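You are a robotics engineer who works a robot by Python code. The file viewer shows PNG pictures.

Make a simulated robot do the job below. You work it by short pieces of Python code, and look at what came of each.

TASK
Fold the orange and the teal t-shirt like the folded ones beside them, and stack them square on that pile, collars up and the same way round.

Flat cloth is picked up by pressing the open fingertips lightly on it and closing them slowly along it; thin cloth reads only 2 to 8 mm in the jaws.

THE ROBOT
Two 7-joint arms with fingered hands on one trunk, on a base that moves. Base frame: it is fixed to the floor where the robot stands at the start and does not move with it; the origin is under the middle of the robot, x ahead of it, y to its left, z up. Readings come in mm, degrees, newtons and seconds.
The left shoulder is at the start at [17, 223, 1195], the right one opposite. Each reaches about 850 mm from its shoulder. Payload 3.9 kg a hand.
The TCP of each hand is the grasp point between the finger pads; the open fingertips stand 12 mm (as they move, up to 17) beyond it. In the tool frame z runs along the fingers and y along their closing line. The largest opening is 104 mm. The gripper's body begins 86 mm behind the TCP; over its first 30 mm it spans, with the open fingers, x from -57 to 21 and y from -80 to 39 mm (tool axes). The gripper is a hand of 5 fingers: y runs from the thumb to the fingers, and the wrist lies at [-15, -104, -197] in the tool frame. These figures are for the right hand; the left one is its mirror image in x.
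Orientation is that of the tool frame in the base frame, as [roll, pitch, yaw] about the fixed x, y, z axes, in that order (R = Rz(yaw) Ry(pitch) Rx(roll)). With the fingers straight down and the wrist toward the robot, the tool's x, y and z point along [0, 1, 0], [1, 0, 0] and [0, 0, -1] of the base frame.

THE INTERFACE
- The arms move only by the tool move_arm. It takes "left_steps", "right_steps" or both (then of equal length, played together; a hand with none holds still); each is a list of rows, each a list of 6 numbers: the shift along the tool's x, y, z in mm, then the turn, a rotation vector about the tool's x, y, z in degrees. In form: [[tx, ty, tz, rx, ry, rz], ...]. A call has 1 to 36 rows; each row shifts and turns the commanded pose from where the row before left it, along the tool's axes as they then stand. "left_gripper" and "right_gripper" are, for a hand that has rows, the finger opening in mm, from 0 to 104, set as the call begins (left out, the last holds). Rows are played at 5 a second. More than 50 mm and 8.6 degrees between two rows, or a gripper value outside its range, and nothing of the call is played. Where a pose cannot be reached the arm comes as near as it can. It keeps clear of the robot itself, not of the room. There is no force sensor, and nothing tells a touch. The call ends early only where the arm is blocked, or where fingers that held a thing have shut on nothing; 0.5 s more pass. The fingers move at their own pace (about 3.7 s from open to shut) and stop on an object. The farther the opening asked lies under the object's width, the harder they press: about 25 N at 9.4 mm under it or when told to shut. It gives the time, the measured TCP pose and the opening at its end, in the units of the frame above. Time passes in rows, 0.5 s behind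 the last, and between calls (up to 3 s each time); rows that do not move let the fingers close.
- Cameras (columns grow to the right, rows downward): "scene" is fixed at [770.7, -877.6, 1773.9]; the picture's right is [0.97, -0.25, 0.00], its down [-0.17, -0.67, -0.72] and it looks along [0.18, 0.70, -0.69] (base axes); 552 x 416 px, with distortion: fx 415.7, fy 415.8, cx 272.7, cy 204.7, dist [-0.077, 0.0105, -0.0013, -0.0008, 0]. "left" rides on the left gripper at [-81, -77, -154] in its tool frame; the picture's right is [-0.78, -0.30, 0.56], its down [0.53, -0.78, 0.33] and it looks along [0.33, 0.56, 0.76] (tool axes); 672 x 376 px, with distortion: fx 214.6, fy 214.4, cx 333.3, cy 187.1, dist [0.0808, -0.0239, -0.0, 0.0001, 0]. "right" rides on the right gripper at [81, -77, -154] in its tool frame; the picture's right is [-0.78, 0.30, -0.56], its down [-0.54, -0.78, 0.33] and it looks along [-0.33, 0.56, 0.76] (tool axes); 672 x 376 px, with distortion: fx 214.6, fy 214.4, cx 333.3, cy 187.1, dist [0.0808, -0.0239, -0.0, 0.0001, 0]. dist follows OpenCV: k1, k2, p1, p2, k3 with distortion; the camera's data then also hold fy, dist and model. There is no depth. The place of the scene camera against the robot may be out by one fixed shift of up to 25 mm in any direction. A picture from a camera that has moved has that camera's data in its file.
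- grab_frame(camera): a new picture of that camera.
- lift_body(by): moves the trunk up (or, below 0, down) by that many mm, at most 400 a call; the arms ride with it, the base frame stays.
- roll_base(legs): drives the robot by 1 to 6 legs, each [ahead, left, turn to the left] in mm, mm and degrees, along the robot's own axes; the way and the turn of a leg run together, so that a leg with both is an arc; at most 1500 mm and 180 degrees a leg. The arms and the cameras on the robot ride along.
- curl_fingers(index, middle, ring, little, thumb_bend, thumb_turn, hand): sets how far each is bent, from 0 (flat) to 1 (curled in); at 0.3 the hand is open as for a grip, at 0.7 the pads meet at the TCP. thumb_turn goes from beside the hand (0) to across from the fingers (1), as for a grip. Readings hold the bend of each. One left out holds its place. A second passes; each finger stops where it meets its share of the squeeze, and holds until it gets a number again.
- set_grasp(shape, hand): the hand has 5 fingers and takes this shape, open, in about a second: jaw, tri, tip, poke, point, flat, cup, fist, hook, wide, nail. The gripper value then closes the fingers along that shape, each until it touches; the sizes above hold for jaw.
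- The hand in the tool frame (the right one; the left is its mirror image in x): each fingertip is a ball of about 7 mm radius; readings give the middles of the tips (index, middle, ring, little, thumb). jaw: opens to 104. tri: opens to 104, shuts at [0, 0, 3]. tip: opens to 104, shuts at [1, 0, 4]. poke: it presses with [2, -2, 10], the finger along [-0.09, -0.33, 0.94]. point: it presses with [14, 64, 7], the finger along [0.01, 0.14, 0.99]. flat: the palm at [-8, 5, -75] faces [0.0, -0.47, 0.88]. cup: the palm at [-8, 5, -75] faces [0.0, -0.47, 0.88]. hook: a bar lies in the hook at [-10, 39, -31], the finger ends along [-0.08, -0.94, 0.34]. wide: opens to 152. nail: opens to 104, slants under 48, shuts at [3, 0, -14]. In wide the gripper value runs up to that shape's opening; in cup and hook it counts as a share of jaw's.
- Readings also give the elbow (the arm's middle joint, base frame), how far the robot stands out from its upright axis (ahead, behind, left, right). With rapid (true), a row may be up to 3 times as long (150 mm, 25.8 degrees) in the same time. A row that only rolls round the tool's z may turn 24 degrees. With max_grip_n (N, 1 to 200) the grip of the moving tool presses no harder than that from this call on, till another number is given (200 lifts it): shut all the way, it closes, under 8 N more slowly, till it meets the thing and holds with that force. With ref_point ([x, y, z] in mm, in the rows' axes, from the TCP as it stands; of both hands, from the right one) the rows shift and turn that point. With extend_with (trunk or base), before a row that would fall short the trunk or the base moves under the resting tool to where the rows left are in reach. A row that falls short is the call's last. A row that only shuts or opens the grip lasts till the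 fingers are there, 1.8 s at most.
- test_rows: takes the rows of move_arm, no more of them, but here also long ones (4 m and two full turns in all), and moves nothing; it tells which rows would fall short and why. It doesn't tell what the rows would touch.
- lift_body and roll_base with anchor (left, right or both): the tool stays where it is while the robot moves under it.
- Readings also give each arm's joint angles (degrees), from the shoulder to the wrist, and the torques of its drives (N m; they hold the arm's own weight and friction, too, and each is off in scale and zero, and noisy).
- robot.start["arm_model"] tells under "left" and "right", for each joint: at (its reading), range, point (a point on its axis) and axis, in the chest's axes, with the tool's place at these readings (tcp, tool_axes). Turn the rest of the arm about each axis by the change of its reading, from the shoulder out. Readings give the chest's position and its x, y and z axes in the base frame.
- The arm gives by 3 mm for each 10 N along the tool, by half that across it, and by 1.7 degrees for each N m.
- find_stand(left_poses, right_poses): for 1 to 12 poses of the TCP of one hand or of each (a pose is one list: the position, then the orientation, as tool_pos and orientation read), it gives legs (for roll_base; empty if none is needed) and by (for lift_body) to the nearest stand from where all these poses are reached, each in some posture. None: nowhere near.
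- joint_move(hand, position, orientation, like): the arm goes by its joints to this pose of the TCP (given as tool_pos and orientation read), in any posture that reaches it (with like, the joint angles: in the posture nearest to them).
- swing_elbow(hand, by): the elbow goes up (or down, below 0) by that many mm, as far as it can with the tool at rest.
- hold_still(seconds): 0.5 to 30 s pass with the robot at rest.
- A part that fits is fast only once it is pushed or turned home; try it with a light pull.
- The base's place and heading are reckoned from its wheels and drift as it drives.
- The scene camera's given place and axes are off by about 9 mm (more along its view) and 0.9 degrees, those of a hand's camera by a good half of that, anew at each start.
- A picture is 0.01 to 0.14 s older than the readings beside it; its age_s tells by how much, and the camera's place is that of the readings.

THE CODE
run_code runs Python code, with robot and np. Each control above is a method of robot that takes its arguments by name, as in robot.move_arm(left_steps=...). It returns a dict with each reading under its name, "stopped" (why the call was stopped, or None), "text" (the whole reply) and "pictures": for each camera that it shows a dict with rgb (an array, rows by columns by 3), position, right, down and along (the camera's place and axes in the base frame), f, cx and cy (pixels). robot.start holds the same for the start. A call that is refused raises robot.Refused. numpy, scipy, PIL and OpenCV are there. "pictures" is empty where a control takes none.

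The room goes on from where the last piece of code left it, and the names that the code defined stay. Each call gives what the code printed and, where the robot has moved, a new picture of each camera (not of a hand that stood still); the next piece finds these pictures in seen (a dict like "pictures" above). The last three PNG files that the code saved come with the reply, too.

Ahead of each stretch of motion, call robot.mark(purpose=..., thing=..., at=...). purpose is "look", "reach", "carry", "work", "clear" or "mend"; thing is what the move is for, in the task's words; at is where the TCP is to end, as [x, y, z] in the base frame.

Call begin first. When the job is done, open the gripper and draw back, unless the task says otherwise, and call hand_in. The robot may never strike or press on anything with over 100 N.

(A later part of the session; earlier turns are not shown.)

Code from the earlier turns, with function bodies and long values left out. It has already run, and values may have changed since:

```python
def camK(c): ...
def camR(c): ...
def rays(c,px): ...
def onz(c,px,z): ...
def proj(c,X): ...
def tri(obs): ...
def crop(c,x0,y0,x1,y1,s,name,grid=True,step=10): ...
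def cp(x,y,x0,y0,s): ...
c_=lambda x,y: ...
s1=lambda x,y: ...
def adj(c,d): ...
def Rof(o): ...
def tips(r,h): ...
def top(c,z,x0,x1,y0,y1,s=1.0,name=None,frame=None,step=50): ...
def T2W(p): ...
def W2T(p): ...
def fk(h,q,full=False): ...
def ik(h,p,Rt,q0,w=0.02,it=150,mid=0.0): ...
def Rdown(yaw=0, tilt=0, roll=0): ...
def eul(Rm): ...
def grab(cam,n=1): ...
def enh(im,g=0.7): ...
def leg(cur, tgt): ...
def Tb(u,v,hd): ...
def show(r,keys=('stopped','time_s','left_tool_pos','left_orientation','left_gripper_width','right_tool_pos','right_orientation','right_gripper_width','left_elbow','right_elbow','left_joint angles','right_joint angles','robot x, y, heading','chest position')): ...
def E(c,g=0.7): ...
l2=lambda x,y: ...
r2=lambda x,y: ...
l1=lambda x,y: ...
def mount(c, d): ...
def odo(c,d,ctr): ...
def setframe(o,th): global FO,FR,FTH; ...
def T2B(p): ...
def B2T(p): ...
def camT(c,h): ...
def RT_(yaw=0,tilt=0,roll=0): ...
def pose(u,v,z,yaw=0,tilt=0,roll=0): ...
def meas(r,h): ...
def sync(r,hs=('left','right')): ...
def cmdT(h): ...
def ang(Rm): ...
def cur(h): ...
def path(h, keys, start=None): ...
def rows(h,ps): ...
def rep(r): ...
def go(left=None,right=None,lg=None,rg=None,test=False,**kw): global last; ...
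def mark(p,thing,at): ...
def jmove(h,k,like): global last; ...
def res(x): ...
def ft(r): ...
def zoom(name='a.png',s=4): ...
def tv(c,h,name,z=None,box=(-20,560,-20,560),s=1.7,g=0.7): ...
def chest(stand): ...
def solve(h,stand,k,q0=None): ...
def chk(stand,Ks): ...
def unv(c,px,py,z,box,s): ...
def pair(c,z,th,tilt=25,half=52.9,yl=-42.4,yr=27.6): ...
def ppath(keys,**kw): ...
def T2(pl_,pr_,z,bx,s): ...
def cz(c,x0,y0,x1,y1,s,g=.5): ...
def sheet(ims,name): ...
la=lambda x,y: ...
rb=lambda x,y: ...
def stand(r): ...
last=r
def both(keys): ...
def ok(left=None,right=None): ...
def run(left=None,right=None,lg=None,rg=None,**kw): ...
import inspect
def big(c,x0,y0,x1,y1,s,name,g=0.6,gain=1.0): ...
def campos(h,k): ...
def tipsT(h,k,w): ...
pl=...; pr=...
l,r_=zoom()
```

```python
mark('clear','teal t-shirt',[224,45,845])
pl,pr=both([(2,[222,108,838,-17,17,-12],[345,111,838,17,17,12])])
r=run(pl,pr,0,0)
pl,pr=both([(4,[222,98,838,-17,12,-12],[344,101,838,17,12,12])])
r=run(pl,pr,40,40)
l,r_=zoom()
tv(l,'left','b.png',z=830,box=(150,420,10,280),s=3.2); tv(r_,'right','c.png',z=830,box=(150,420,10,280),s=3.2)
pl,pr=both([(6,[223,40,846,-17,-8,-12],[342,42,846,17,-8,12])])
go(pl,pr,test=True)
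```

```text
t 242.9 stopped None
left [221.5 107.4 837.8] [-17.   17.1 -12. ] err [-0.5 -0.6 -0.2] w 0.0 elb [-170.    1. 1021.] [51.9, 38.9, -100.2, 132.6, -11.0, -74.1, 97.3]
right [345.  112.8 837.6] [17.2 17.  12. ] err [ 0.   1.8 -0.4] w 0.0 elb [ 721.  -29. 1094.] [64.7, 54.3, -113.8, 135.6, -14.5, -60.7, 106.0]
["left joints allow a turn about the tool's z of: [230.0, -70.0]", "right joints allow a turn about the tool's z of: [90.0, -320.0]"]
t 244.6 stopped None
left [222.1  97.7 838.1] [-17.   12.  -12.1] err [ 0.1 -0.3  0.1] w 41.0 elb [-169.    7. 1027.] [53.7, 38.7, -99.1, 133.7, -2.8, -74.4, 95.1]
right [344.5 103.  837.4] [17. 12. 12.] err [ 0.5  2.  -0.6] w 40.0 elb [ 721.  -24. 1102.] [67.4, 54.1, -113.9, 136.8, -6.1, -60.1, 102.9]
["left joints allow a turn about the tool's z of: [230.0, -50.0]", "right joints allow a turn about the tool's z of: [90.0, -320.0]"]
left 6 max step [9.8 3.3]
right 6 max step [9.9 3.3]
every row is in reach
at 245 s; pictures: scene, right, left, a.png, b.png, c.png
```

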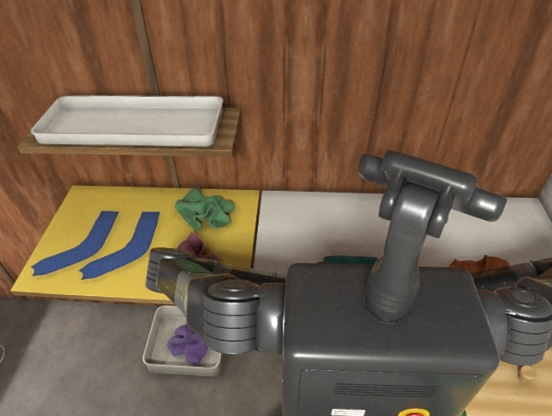

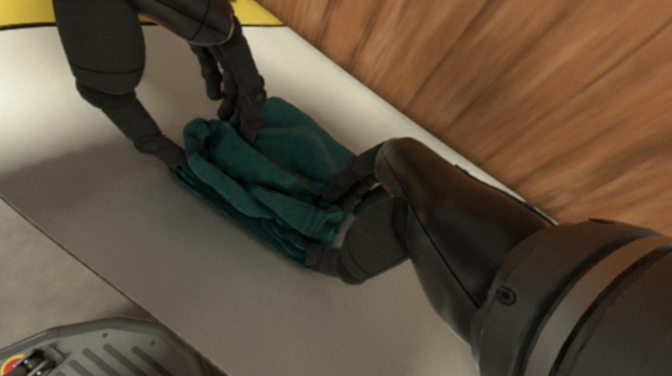

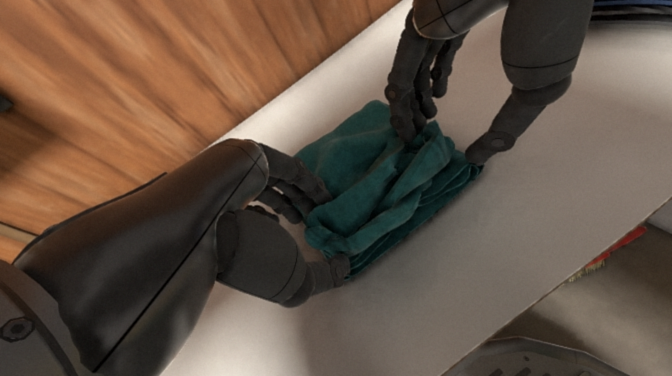

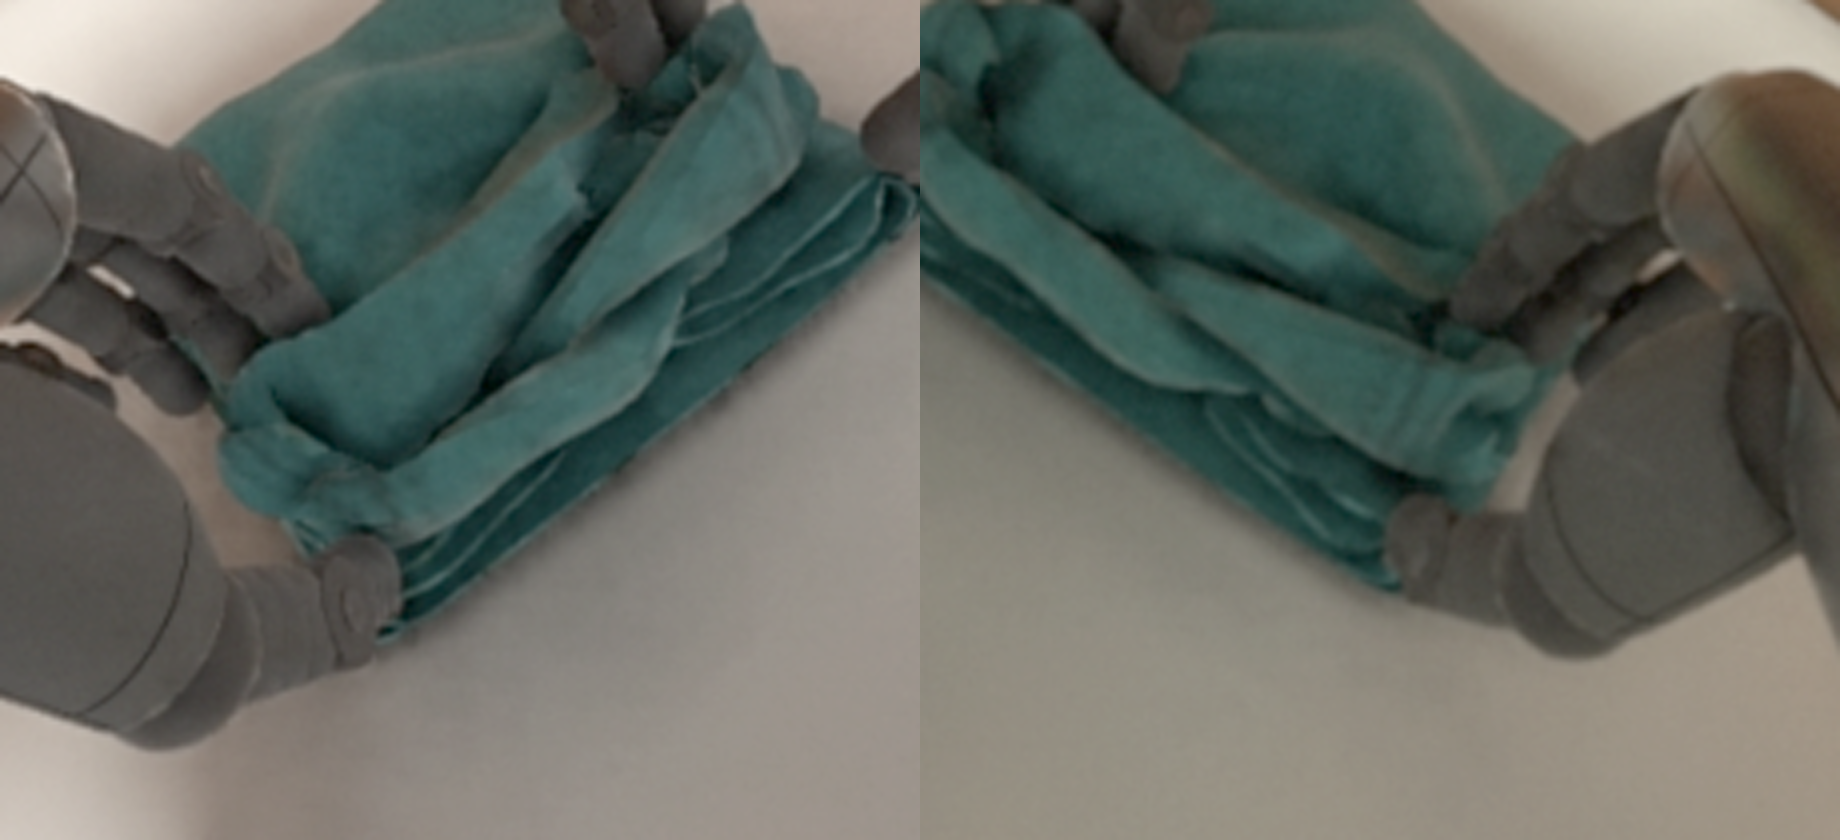

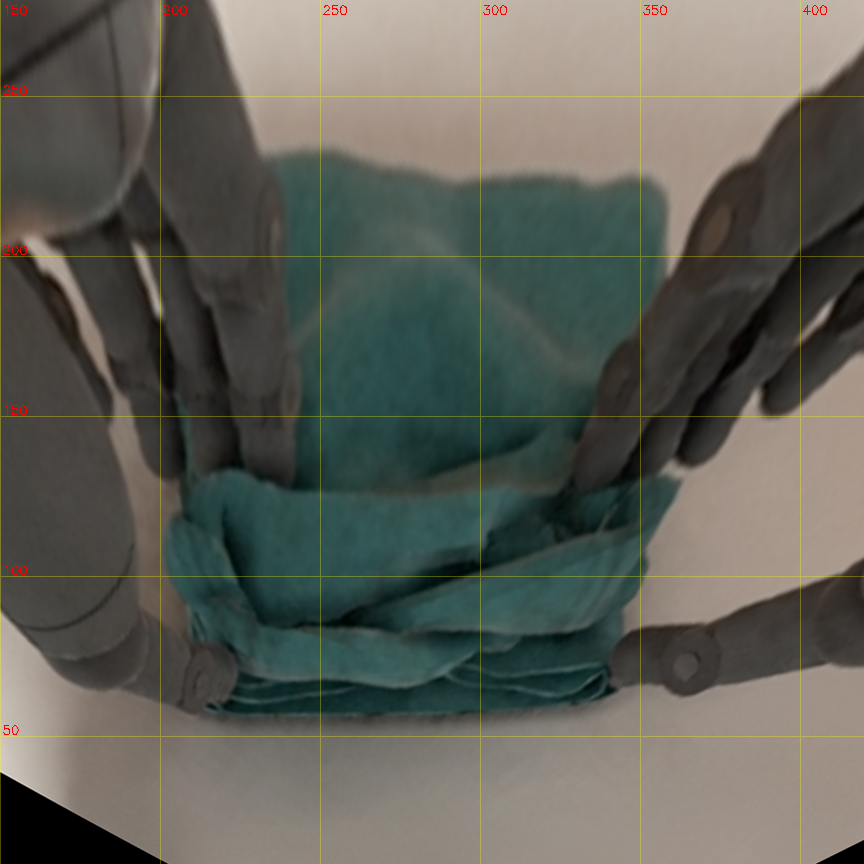

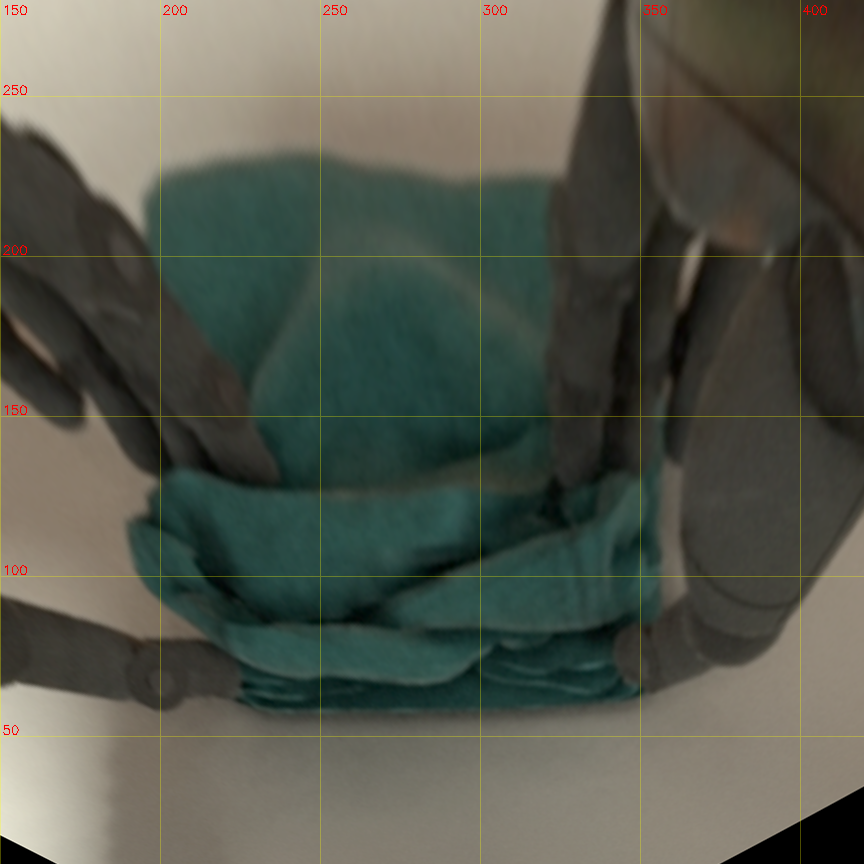

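```python
mark('work','teal t-shirt',[224,35,844])
pl,pr=both([(7,[224,36,844,-17,-8,-12],[340,38,844,17,-8,12]),(3,[218,40,885,-19,-10,-12],[346,42,885,19,-10,12])])
r=run(pl,pr,40,40)
l,r_=zoom()
tv(l,'left','b.png',z=830,box=(150,420,0,270),s=3.2); tv(r_,'right','c.png',z=830,box=(150,420,0,270),s=3.2)
```

```text
t 247.3 stopped None
left [217.8  39.8 884.7] [-19.   -9.8 -11.9] err [-0.2 -0.2 -0.3] w 41.1 elb [-159.   44. 1072.] [65.4, 36.6, -91.6, 140.1, 37.2, -81.1, 87.7]
right [346.3  44.8 884. ] [19.1 -9.9 12.1] err [ 0.3  2.8 -1. ] w 40.4 elb [ 718.   -1. 1165.] [85.9, 53.2, -113.1, 143.9, 38.7, -60.8, 87.5]
["left joints allow a turn about the tool's z of: [250.0, -80.0]", "right joints allow a turn about the tool's z of: [0.0, -40.0]"]
at 247 s; pictures: scene, right, left, a.png, b.png, c.png
```

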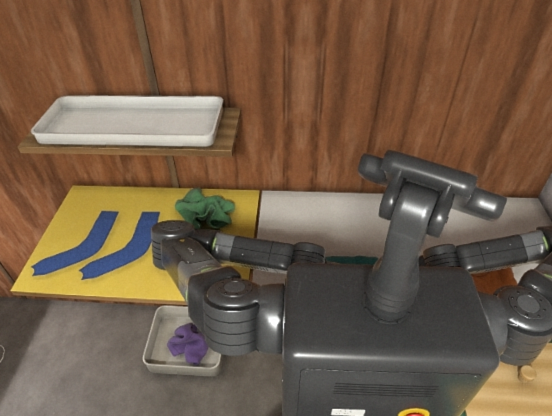

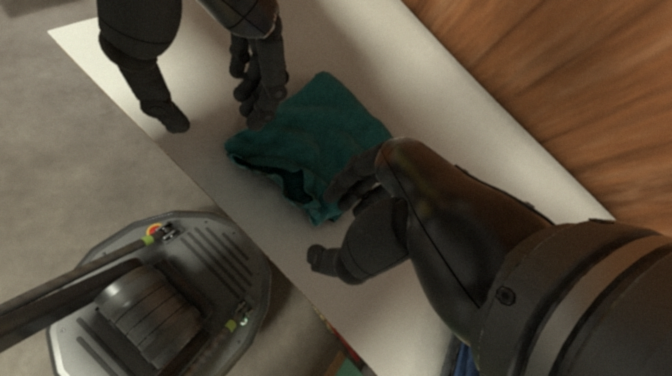

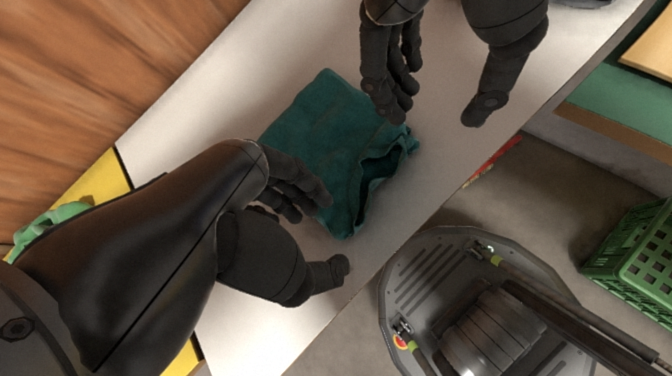

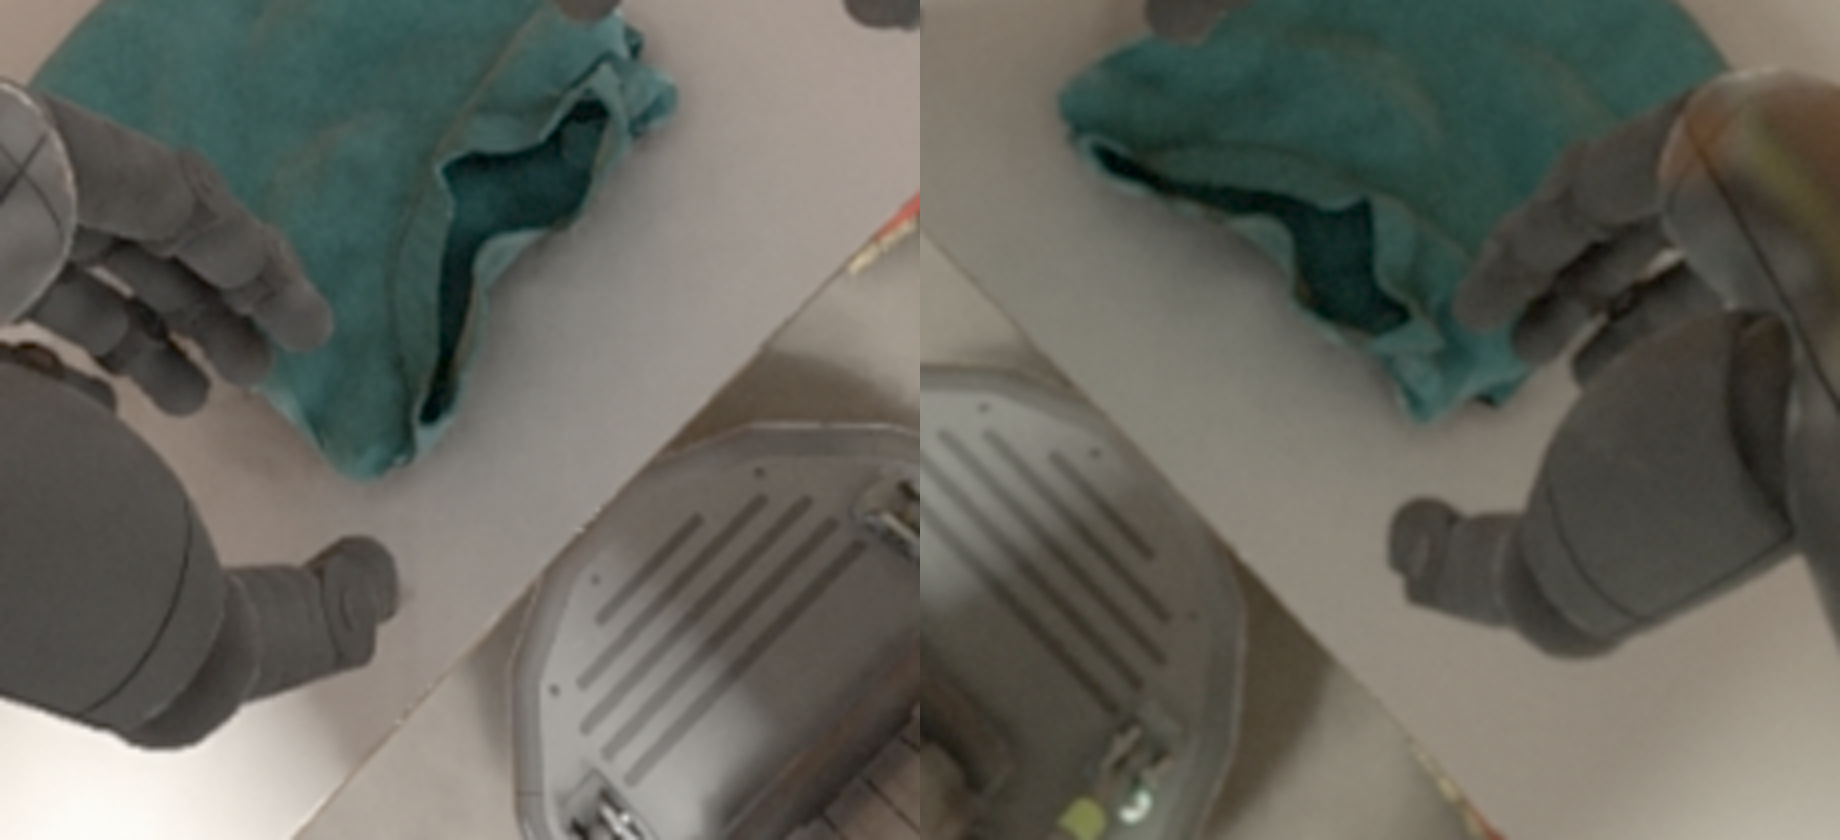

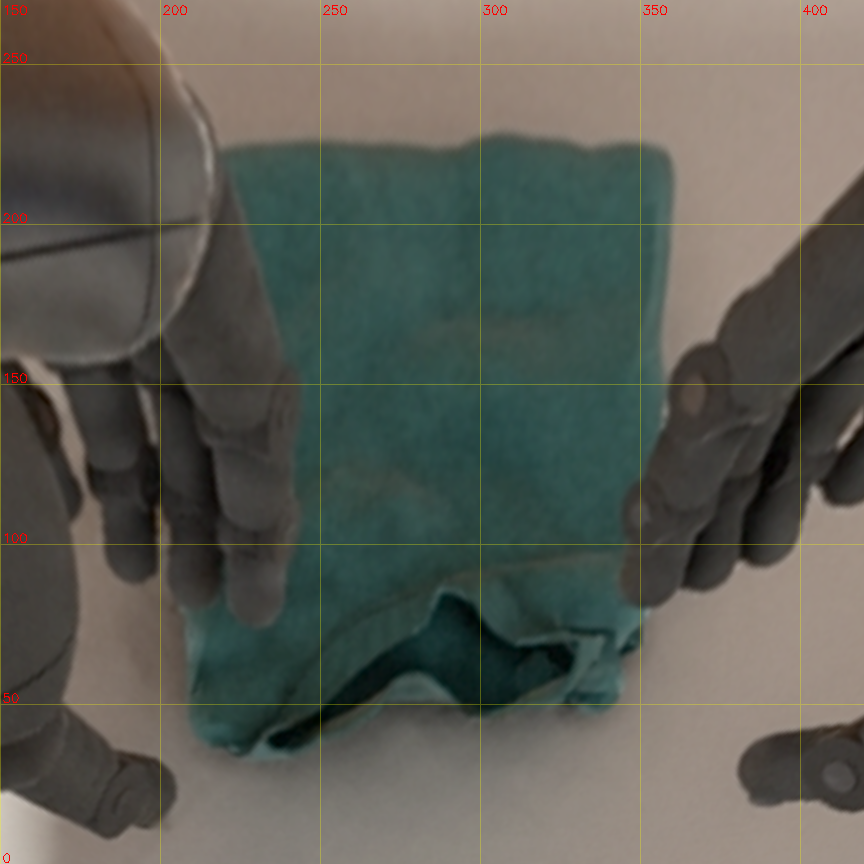

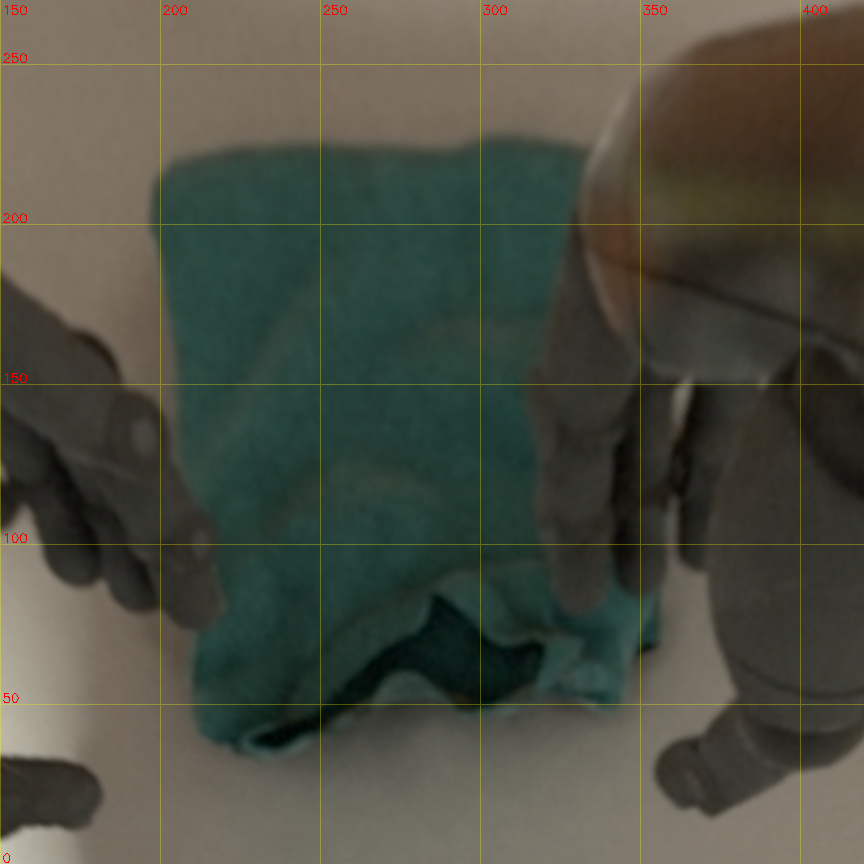

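```python
l=grab('left',6); r_=grab('right',6)
big(l,320,90,440,210,8,'a.png',0.8,1.8); big(r_,260,140,370,240,9,'b.png',0.8,2.2)
st=stand(last)
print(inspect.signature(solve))
for c in [(280,135),(366,265)]:
  for y in [-110,-90,-60,-30,0,30,60,90,110]:
    chk(st,[(f'{c} {y}',[c[0],c[1],820,y,0,0],[c[0],c[1],820,y,0,0])])
```

```text
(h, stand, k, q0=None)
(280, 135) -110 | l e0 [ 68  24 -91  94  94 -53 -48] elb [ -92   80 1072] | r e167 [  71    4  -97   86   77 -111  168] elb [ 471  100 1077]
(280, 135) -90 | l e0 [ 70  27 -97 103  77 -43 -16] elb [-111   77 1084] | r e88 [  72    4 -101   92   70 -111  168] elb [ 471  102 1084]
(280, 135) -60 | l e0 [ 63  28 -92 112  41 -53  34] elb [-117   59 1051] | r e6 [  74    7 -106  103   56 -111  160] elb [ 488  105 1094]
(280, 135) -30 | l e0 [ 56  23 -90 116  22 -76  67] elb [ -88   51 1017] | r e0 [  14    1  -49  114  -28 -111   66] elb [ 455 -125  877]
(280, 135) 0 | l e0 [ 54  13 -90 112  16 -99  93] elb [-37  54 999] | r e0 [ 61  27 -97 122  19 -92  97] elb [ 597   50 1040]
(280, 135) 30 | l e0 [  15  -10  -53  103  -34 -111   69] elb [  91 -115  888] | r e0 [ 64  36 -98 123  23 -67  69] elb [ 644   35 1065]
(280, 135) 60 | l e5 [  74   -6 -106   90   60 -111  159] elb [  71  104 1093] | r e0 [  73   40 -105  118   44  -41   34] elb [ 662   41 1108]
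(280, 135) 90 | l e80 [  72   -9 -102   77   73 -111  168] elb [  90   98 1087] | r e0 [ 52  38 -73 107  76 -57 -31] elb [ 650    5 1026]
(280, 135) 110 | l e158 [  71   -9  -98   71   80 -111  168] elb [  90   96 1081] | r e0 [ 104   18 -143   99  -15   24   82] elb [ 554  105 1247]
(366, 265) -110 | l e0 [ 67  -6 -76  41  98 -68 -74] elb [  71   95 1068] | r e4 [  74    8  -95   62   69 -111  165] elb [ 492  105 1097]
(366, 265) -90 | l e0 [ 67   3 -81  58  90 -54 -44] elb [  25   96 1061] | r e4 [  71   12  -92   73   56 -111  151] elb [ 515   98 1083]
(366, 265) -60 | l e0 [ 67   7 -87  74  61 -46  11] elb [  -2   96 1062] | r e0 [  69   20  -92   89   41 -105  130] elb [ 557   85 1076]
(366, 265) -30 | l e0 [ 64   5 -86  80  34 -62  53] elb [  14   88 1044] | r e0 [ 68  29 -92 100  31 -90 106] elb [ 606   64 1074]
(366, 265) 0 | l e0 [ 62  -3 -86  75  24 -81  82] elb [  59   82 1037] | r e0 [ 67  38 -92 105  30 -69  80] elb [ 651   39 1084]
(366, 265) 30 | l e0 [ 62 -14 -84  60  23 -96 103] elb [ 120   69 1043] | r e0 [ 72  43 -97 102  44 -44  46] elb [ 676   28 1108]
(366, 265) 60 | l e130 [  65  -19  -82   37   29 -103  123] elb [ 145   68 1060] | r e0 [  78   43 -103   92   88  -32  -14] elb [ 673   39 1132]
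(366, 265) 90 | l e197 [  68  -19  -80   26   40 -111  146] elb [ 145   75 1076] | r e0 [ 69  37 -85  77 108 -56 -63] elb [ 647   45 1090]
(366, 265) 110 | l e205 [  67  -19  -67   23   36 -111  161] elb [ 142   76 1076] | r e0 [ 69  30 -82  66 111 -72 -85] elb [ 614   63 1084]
at 247 s; pictures: a.png, b.png
```

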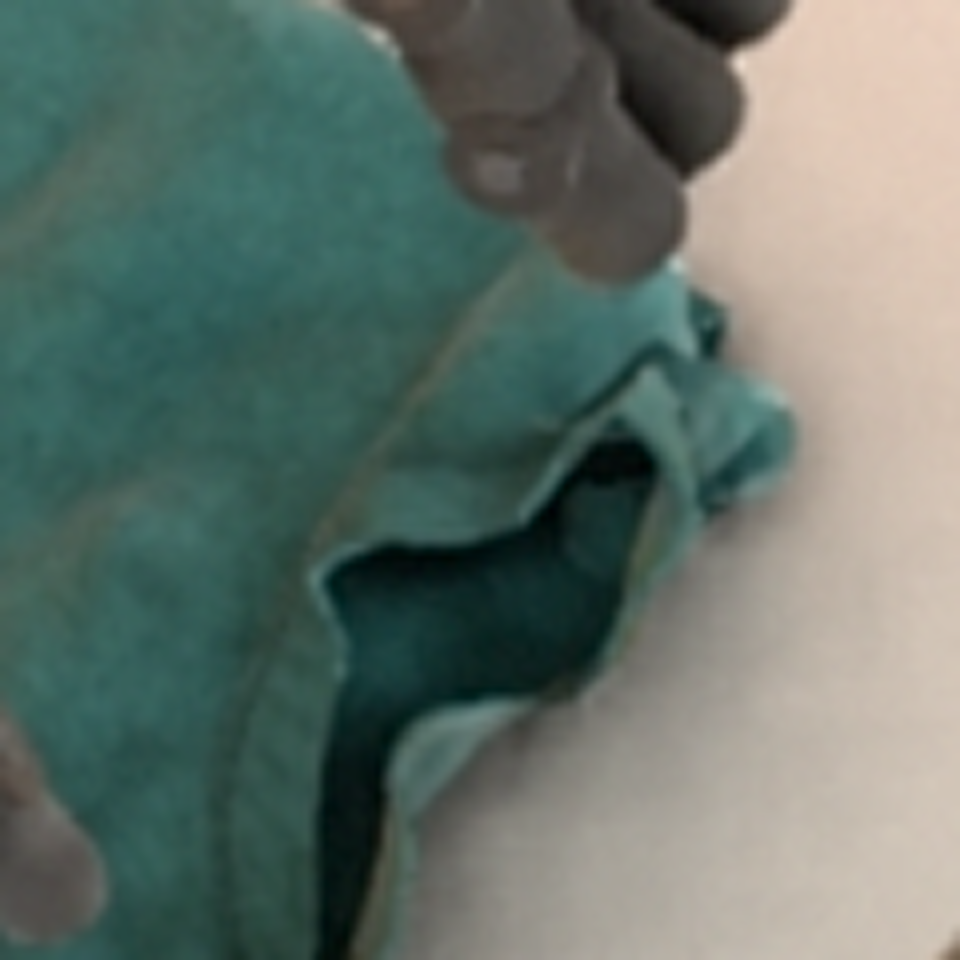

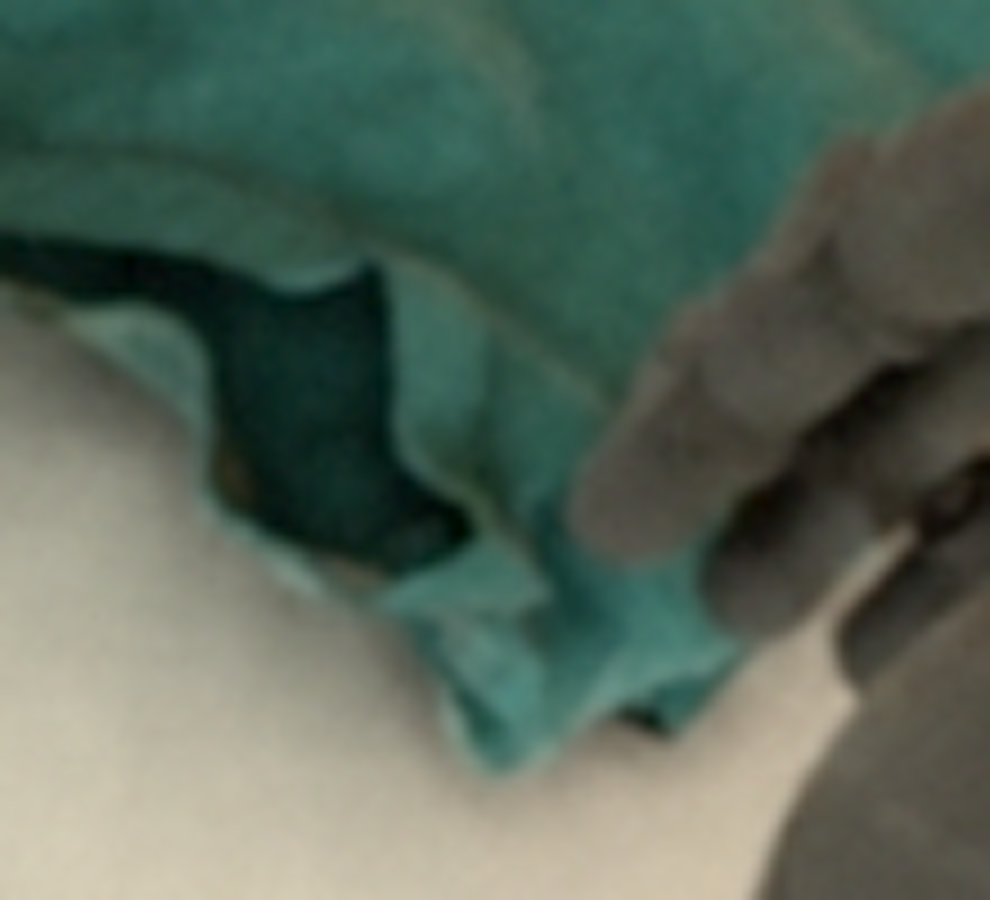

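```python
k0=[279,133,868,105,0,0]
pl,pr=both([(6,[130,75,900,-20,-2,-4],[325,100,895,62,-5,5]),(7,[100,100,900,-20,0,0],k0)])
go(pl,pr,test=True)
pr2=path('right',[(3,[325,100,895,62,-5,5]),(3,k0),(1,[279,133,817,105,0,0]),(3,[295,190,817,70,0,0]),(5,[325,245,817,10,0,0]),(5,[345,268,817,-50,0,0])])
try: go(None,pr2,test=True)
except Exception as e: print(e)
chk(stand(last),[('a',[100,100,900,-20,0,0],[279,133,817,105,0,0]),('b',[100,100,900,-20,0,0],[295,190,817,70,0,0]),('c',[100,100,900,-20,0,0],[325,245,817,10,0,0]),('d',[100,100,900,-20,0,0],[345,268,817,-50,0,0]),
 ('pick',[337,162,822,-17,25,0],[433,206,822,53,25,0])])
```

```text
left 13 max step [20.6  2.4]
right 13 max step [12.5  7.6]
left hand would fall short: row 3, 4, 6 (row 3: joint 4 at its end (1 is at the shoulder); short by 9.0 mm and 1.0 degrees; another posture of the arm reaches the last pose; with extend_with the robot looks for a place from which the rows are in reach)
right 20 max step [51.  17.7]
every row is in reach
a      | l e48 [ 49  57 -71 140  30 -79  63] elb [-246  -54 1070] | r e0 [ 103   19 -143  101  -17   19   87] elb [ 559  104 1245]
b      | l e48 [ 44  56 -66 140  30 -81  60] elb [-243  -61 1057] | r e0 [ 51  38 -70 104  66 -54 -13] elb [ 651    1 1023]
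c      | l e48 [ 43  56 -65 140  30 -81  60] elb [-242  -63 1053] | r e0 [ 42  30 -61 107  20 -76  53] elb [615 -12 978]
d      | l e48 [ 43  56 -64 140  30 -81  59] elb [-242  -63 1052] | r e0 [  39    9  -51   90   -4 -111   89] elb [501   1 943]
pick   | l e0 [ 26  10 -74 109 -28 -74  64] elb [-21 -64 901] | r e0 [  69   65 -108  105   27    7   38] elb [ 755  -70 1130]
at 247 s; pictures: scene
```

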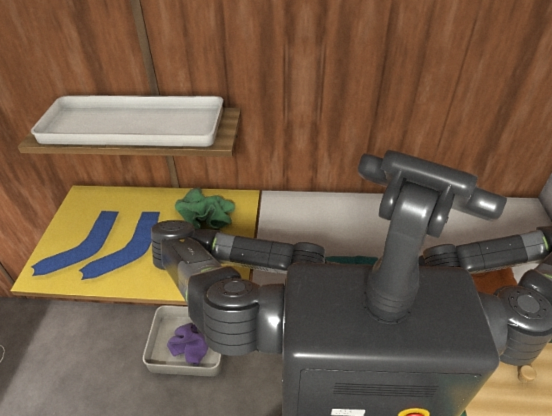

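```python
mark('reach','teal t-shirt',[279,133,817])
pl,pr=both([(6,[150,130,900,-20,-6,-5],[325,100,895,62,-5,5]),(7,[110,205,900,-22,0,0],[279,133,868,105,0,0]),(3,[110,205,900,-22,0,0],[279,133,832,105,0,0]),(3,[110,205,900,-22,0,0],[279,133,818,105,0,0])])
r=run(pl,pr,32,92)
l=grab('left',3); r_=grab('right',3)
tv(l,'left','b.png',z=825,box=(150,450,0,300),s=3); tv(r_,'right','c.png',z=825,box=(150,450,0,300),s=3)
```

```text
t 252.3 stopped None
left [109.7 204.3 899.7] [-22.    0.1  -0.2] err [-0.3 -0.7 -0.3] w 31.1 elb [-226.    4. 1126.] [73.5, 52.0, -88.6, 123.8, 42.3, -63.6, 59.5]
right [278.2 136.  819.6] [104.9   0.3  -0.1] err [-0.8  3.   1.6] w 91.9 elb [ 630.   73. 1149.] [84.2, 32.9, -113.2, 101.1, 111.0, -37.0, -55.0]
["left joints allow a turn about the tool's z of: [220.0, -110.0]", "right joints allow a turn about the tool's z of: [10.0, -150.0]"]
at 253 s; pictures: scene, right, left, b.png, c.png
```

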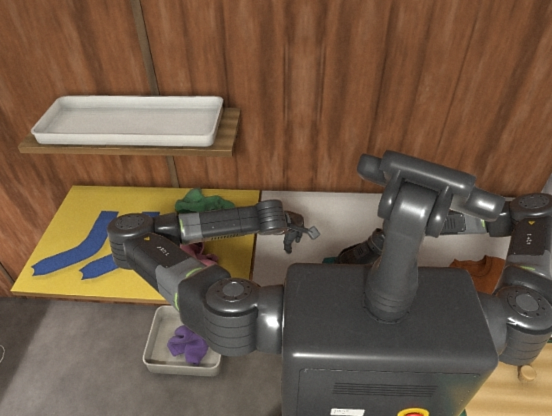

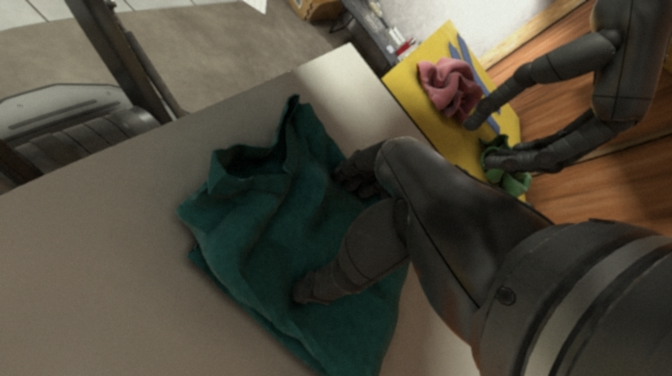

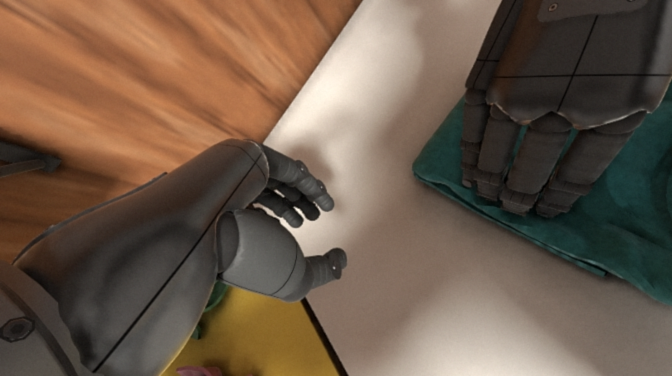

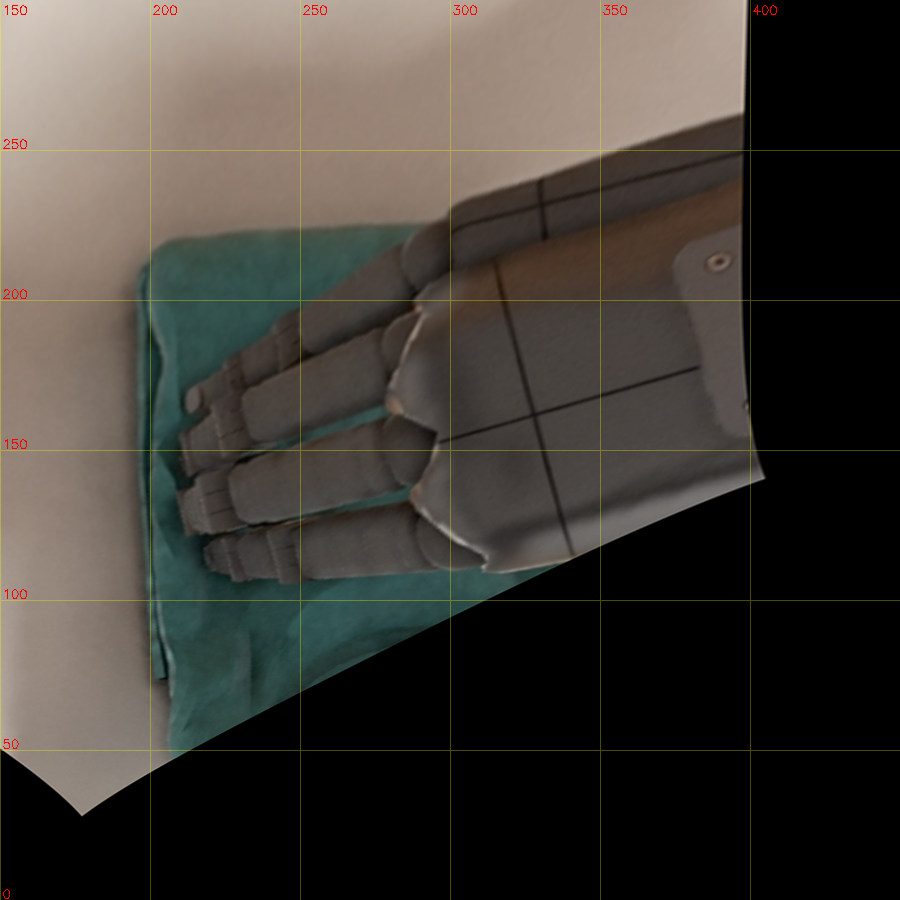

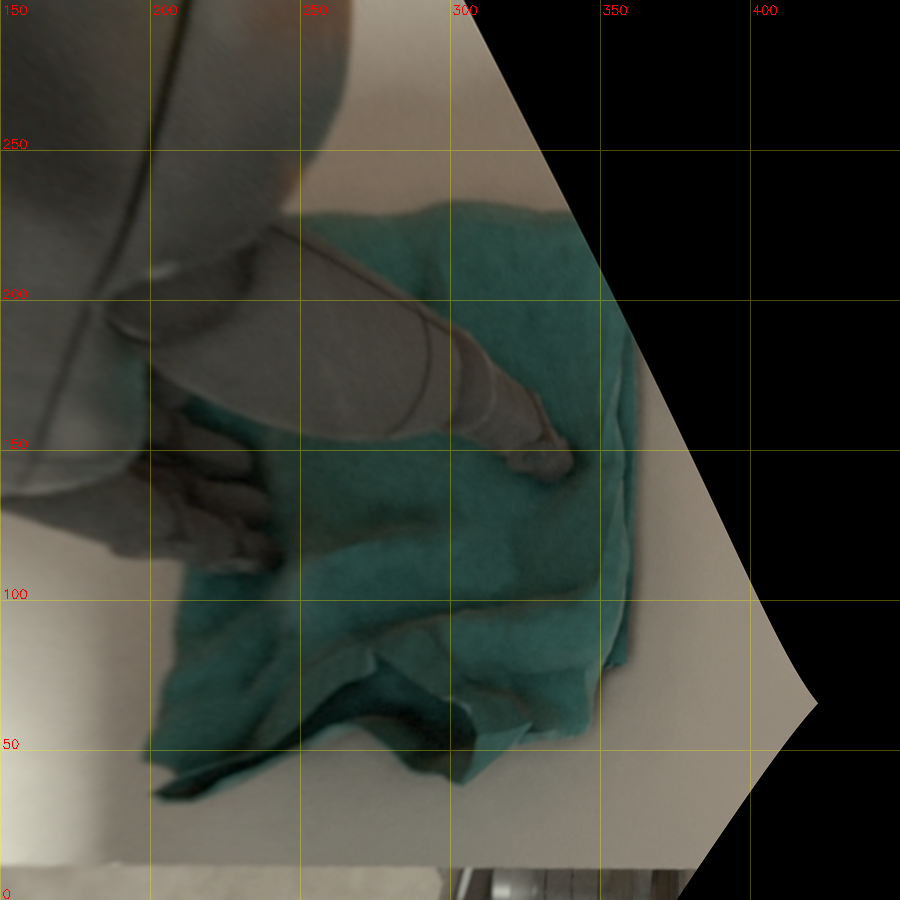

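```python
mark('work','teal t-shirt',[345,268,818])
pr=path('right',[(3,[283,152,818,95,0,0]),(4,[297,195,818,66,0,0]),(8,[327,248,818,7,0,0]),(6,[342,265,818,-37,0,0]),(3,[345,268,818,-50,0,0])])
r=run(None,pr,None,92)
l=grab('left',3); r_=grab('right',3)
tv(l,'left','b.png',z=825,box=(200,500,120,420),s=3); tv(r_,'right','c.png',z=825,box=(200,500,120,420),s=3)
```

```text
t 258.0 stopped None
left [109.1 204.4 899.6] [-22.    0.1  -0.2] err [-0.9 -0.6 -0.4] w 31.1 elb [-226.    4. 1127.] [73.4, 52.0, -88.6, 123.8, 42.2, -63.6, 59.5]
right [343.3 270.9 820. ] [-49.8   0.3   0.1] err [-1.7  2.9  2. ] w 86.5 elb [ 552.   81. 1064.] [67.3, 18.6, -89.7, 89.6, 35.2, -102.3, 120.5]
["right joints allow a turn about the tool's z of: [70.0, -100.0]"]
at 259 s; pictures: scene, right, b.png, c.png
```

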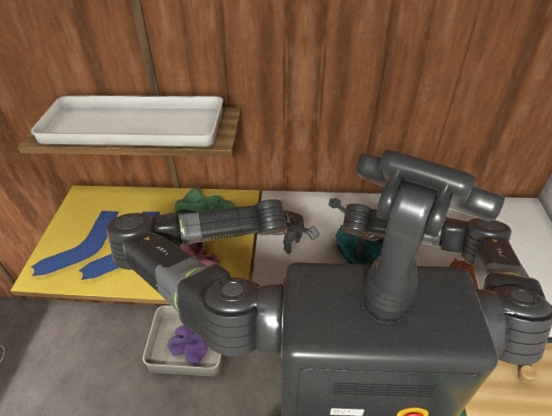

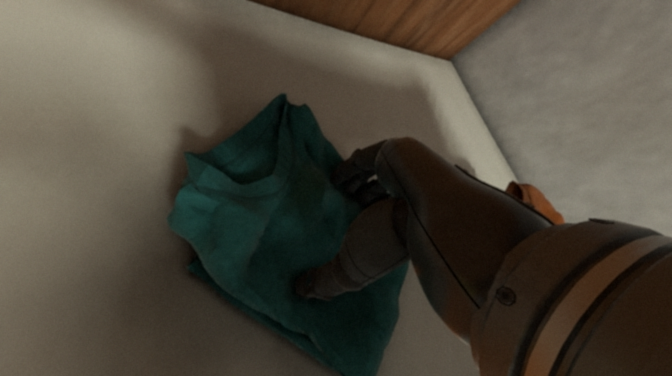

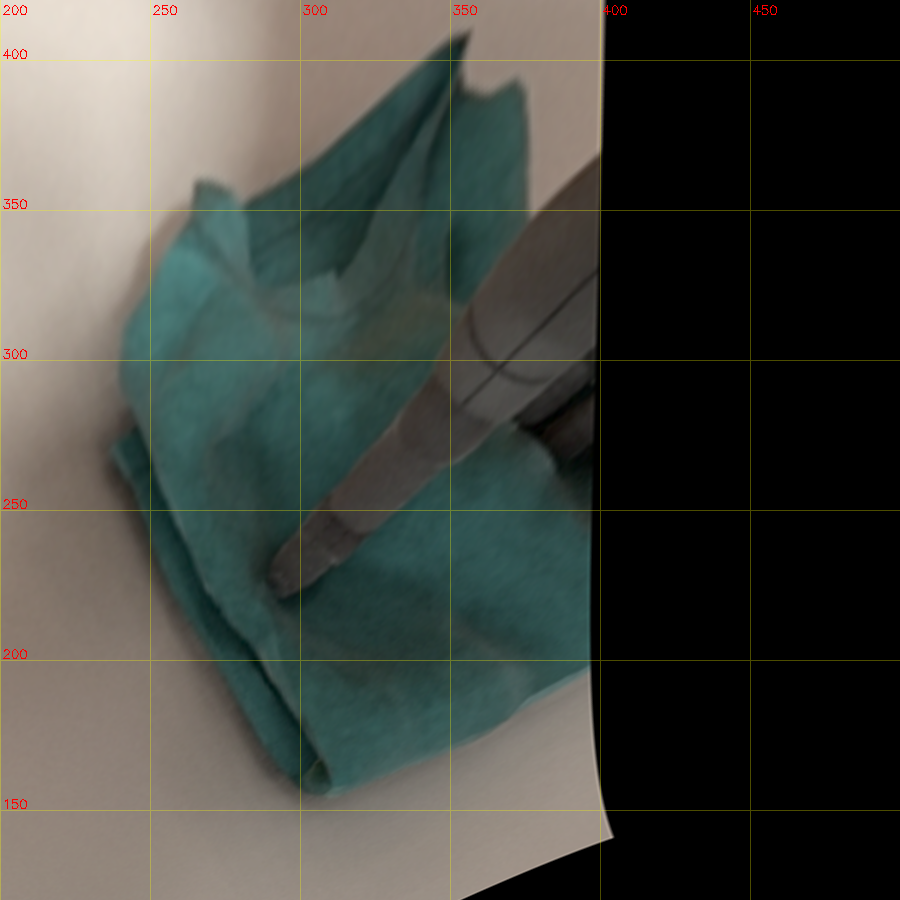

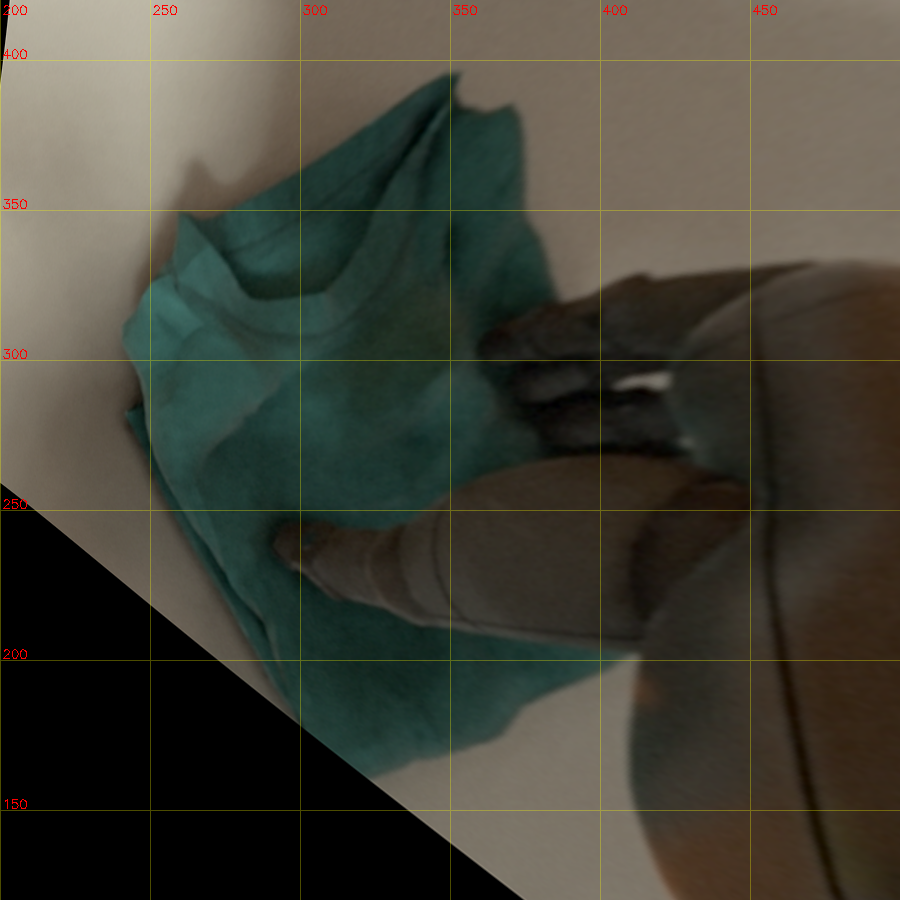

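```python
mark('clear','teal t-shirt',[350,266,870])
pr=path('right',[(3,[350,266,872,-46,0,0])])
r=run(None,pr,None,92)
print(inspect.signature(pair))
kl,kr=pair((379,194),880,24,tilt=25,half=57,yl=-42.4,yr=27.6); print(kl,kr)
mark('reach','teal t-shirt',list(kr[:3]))
pl,pr=both([(8,[175,185,900,-20,10,0],[410,238,890,5,12,0]),(8,kl,kr)])
r=run(pl,pr,32,32)
l=grab('left',3); r_=grab('right',3)
tv(l,'left','b.png',z=815,box=(200,500,120,420),s=3); tv(r_,'right','c.png',z=815,box=(200,500,120,420),s=3)
l,r_=zoom()
```

```text
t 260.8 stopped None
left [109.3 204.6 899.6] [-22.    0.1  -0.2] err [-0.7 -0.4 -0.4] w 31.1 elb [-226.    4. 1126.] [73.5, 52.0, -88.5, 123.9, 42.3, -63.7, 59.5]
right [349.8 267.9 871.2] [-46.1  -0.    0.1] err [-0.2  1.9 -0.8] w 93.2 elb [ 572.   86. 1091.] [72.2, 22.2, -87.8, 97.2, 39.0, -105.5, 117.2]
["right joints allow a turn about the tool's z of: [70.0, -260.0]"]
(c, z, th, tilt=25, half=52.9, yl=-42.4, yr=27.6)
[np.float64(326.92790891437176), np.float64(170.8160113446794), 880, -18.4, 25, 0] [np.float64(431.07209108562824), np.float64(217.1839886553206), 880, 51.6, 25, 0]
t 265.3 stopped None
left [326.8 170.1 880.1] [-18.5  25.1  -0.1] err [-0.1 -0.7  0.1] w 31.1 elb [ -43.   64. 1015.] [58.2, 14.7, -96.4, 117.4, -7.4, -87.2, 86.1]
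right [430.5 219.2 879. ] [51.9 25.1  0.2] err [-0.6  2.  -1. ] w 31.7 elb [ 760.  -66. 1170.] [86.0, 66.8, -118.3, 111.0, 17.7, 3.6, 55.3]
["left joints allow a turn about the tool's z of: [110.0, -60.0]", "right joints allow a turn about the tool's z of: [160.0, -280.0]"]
at 265 s; pictures: scene, right, left, b.png, c.png, a.png
```

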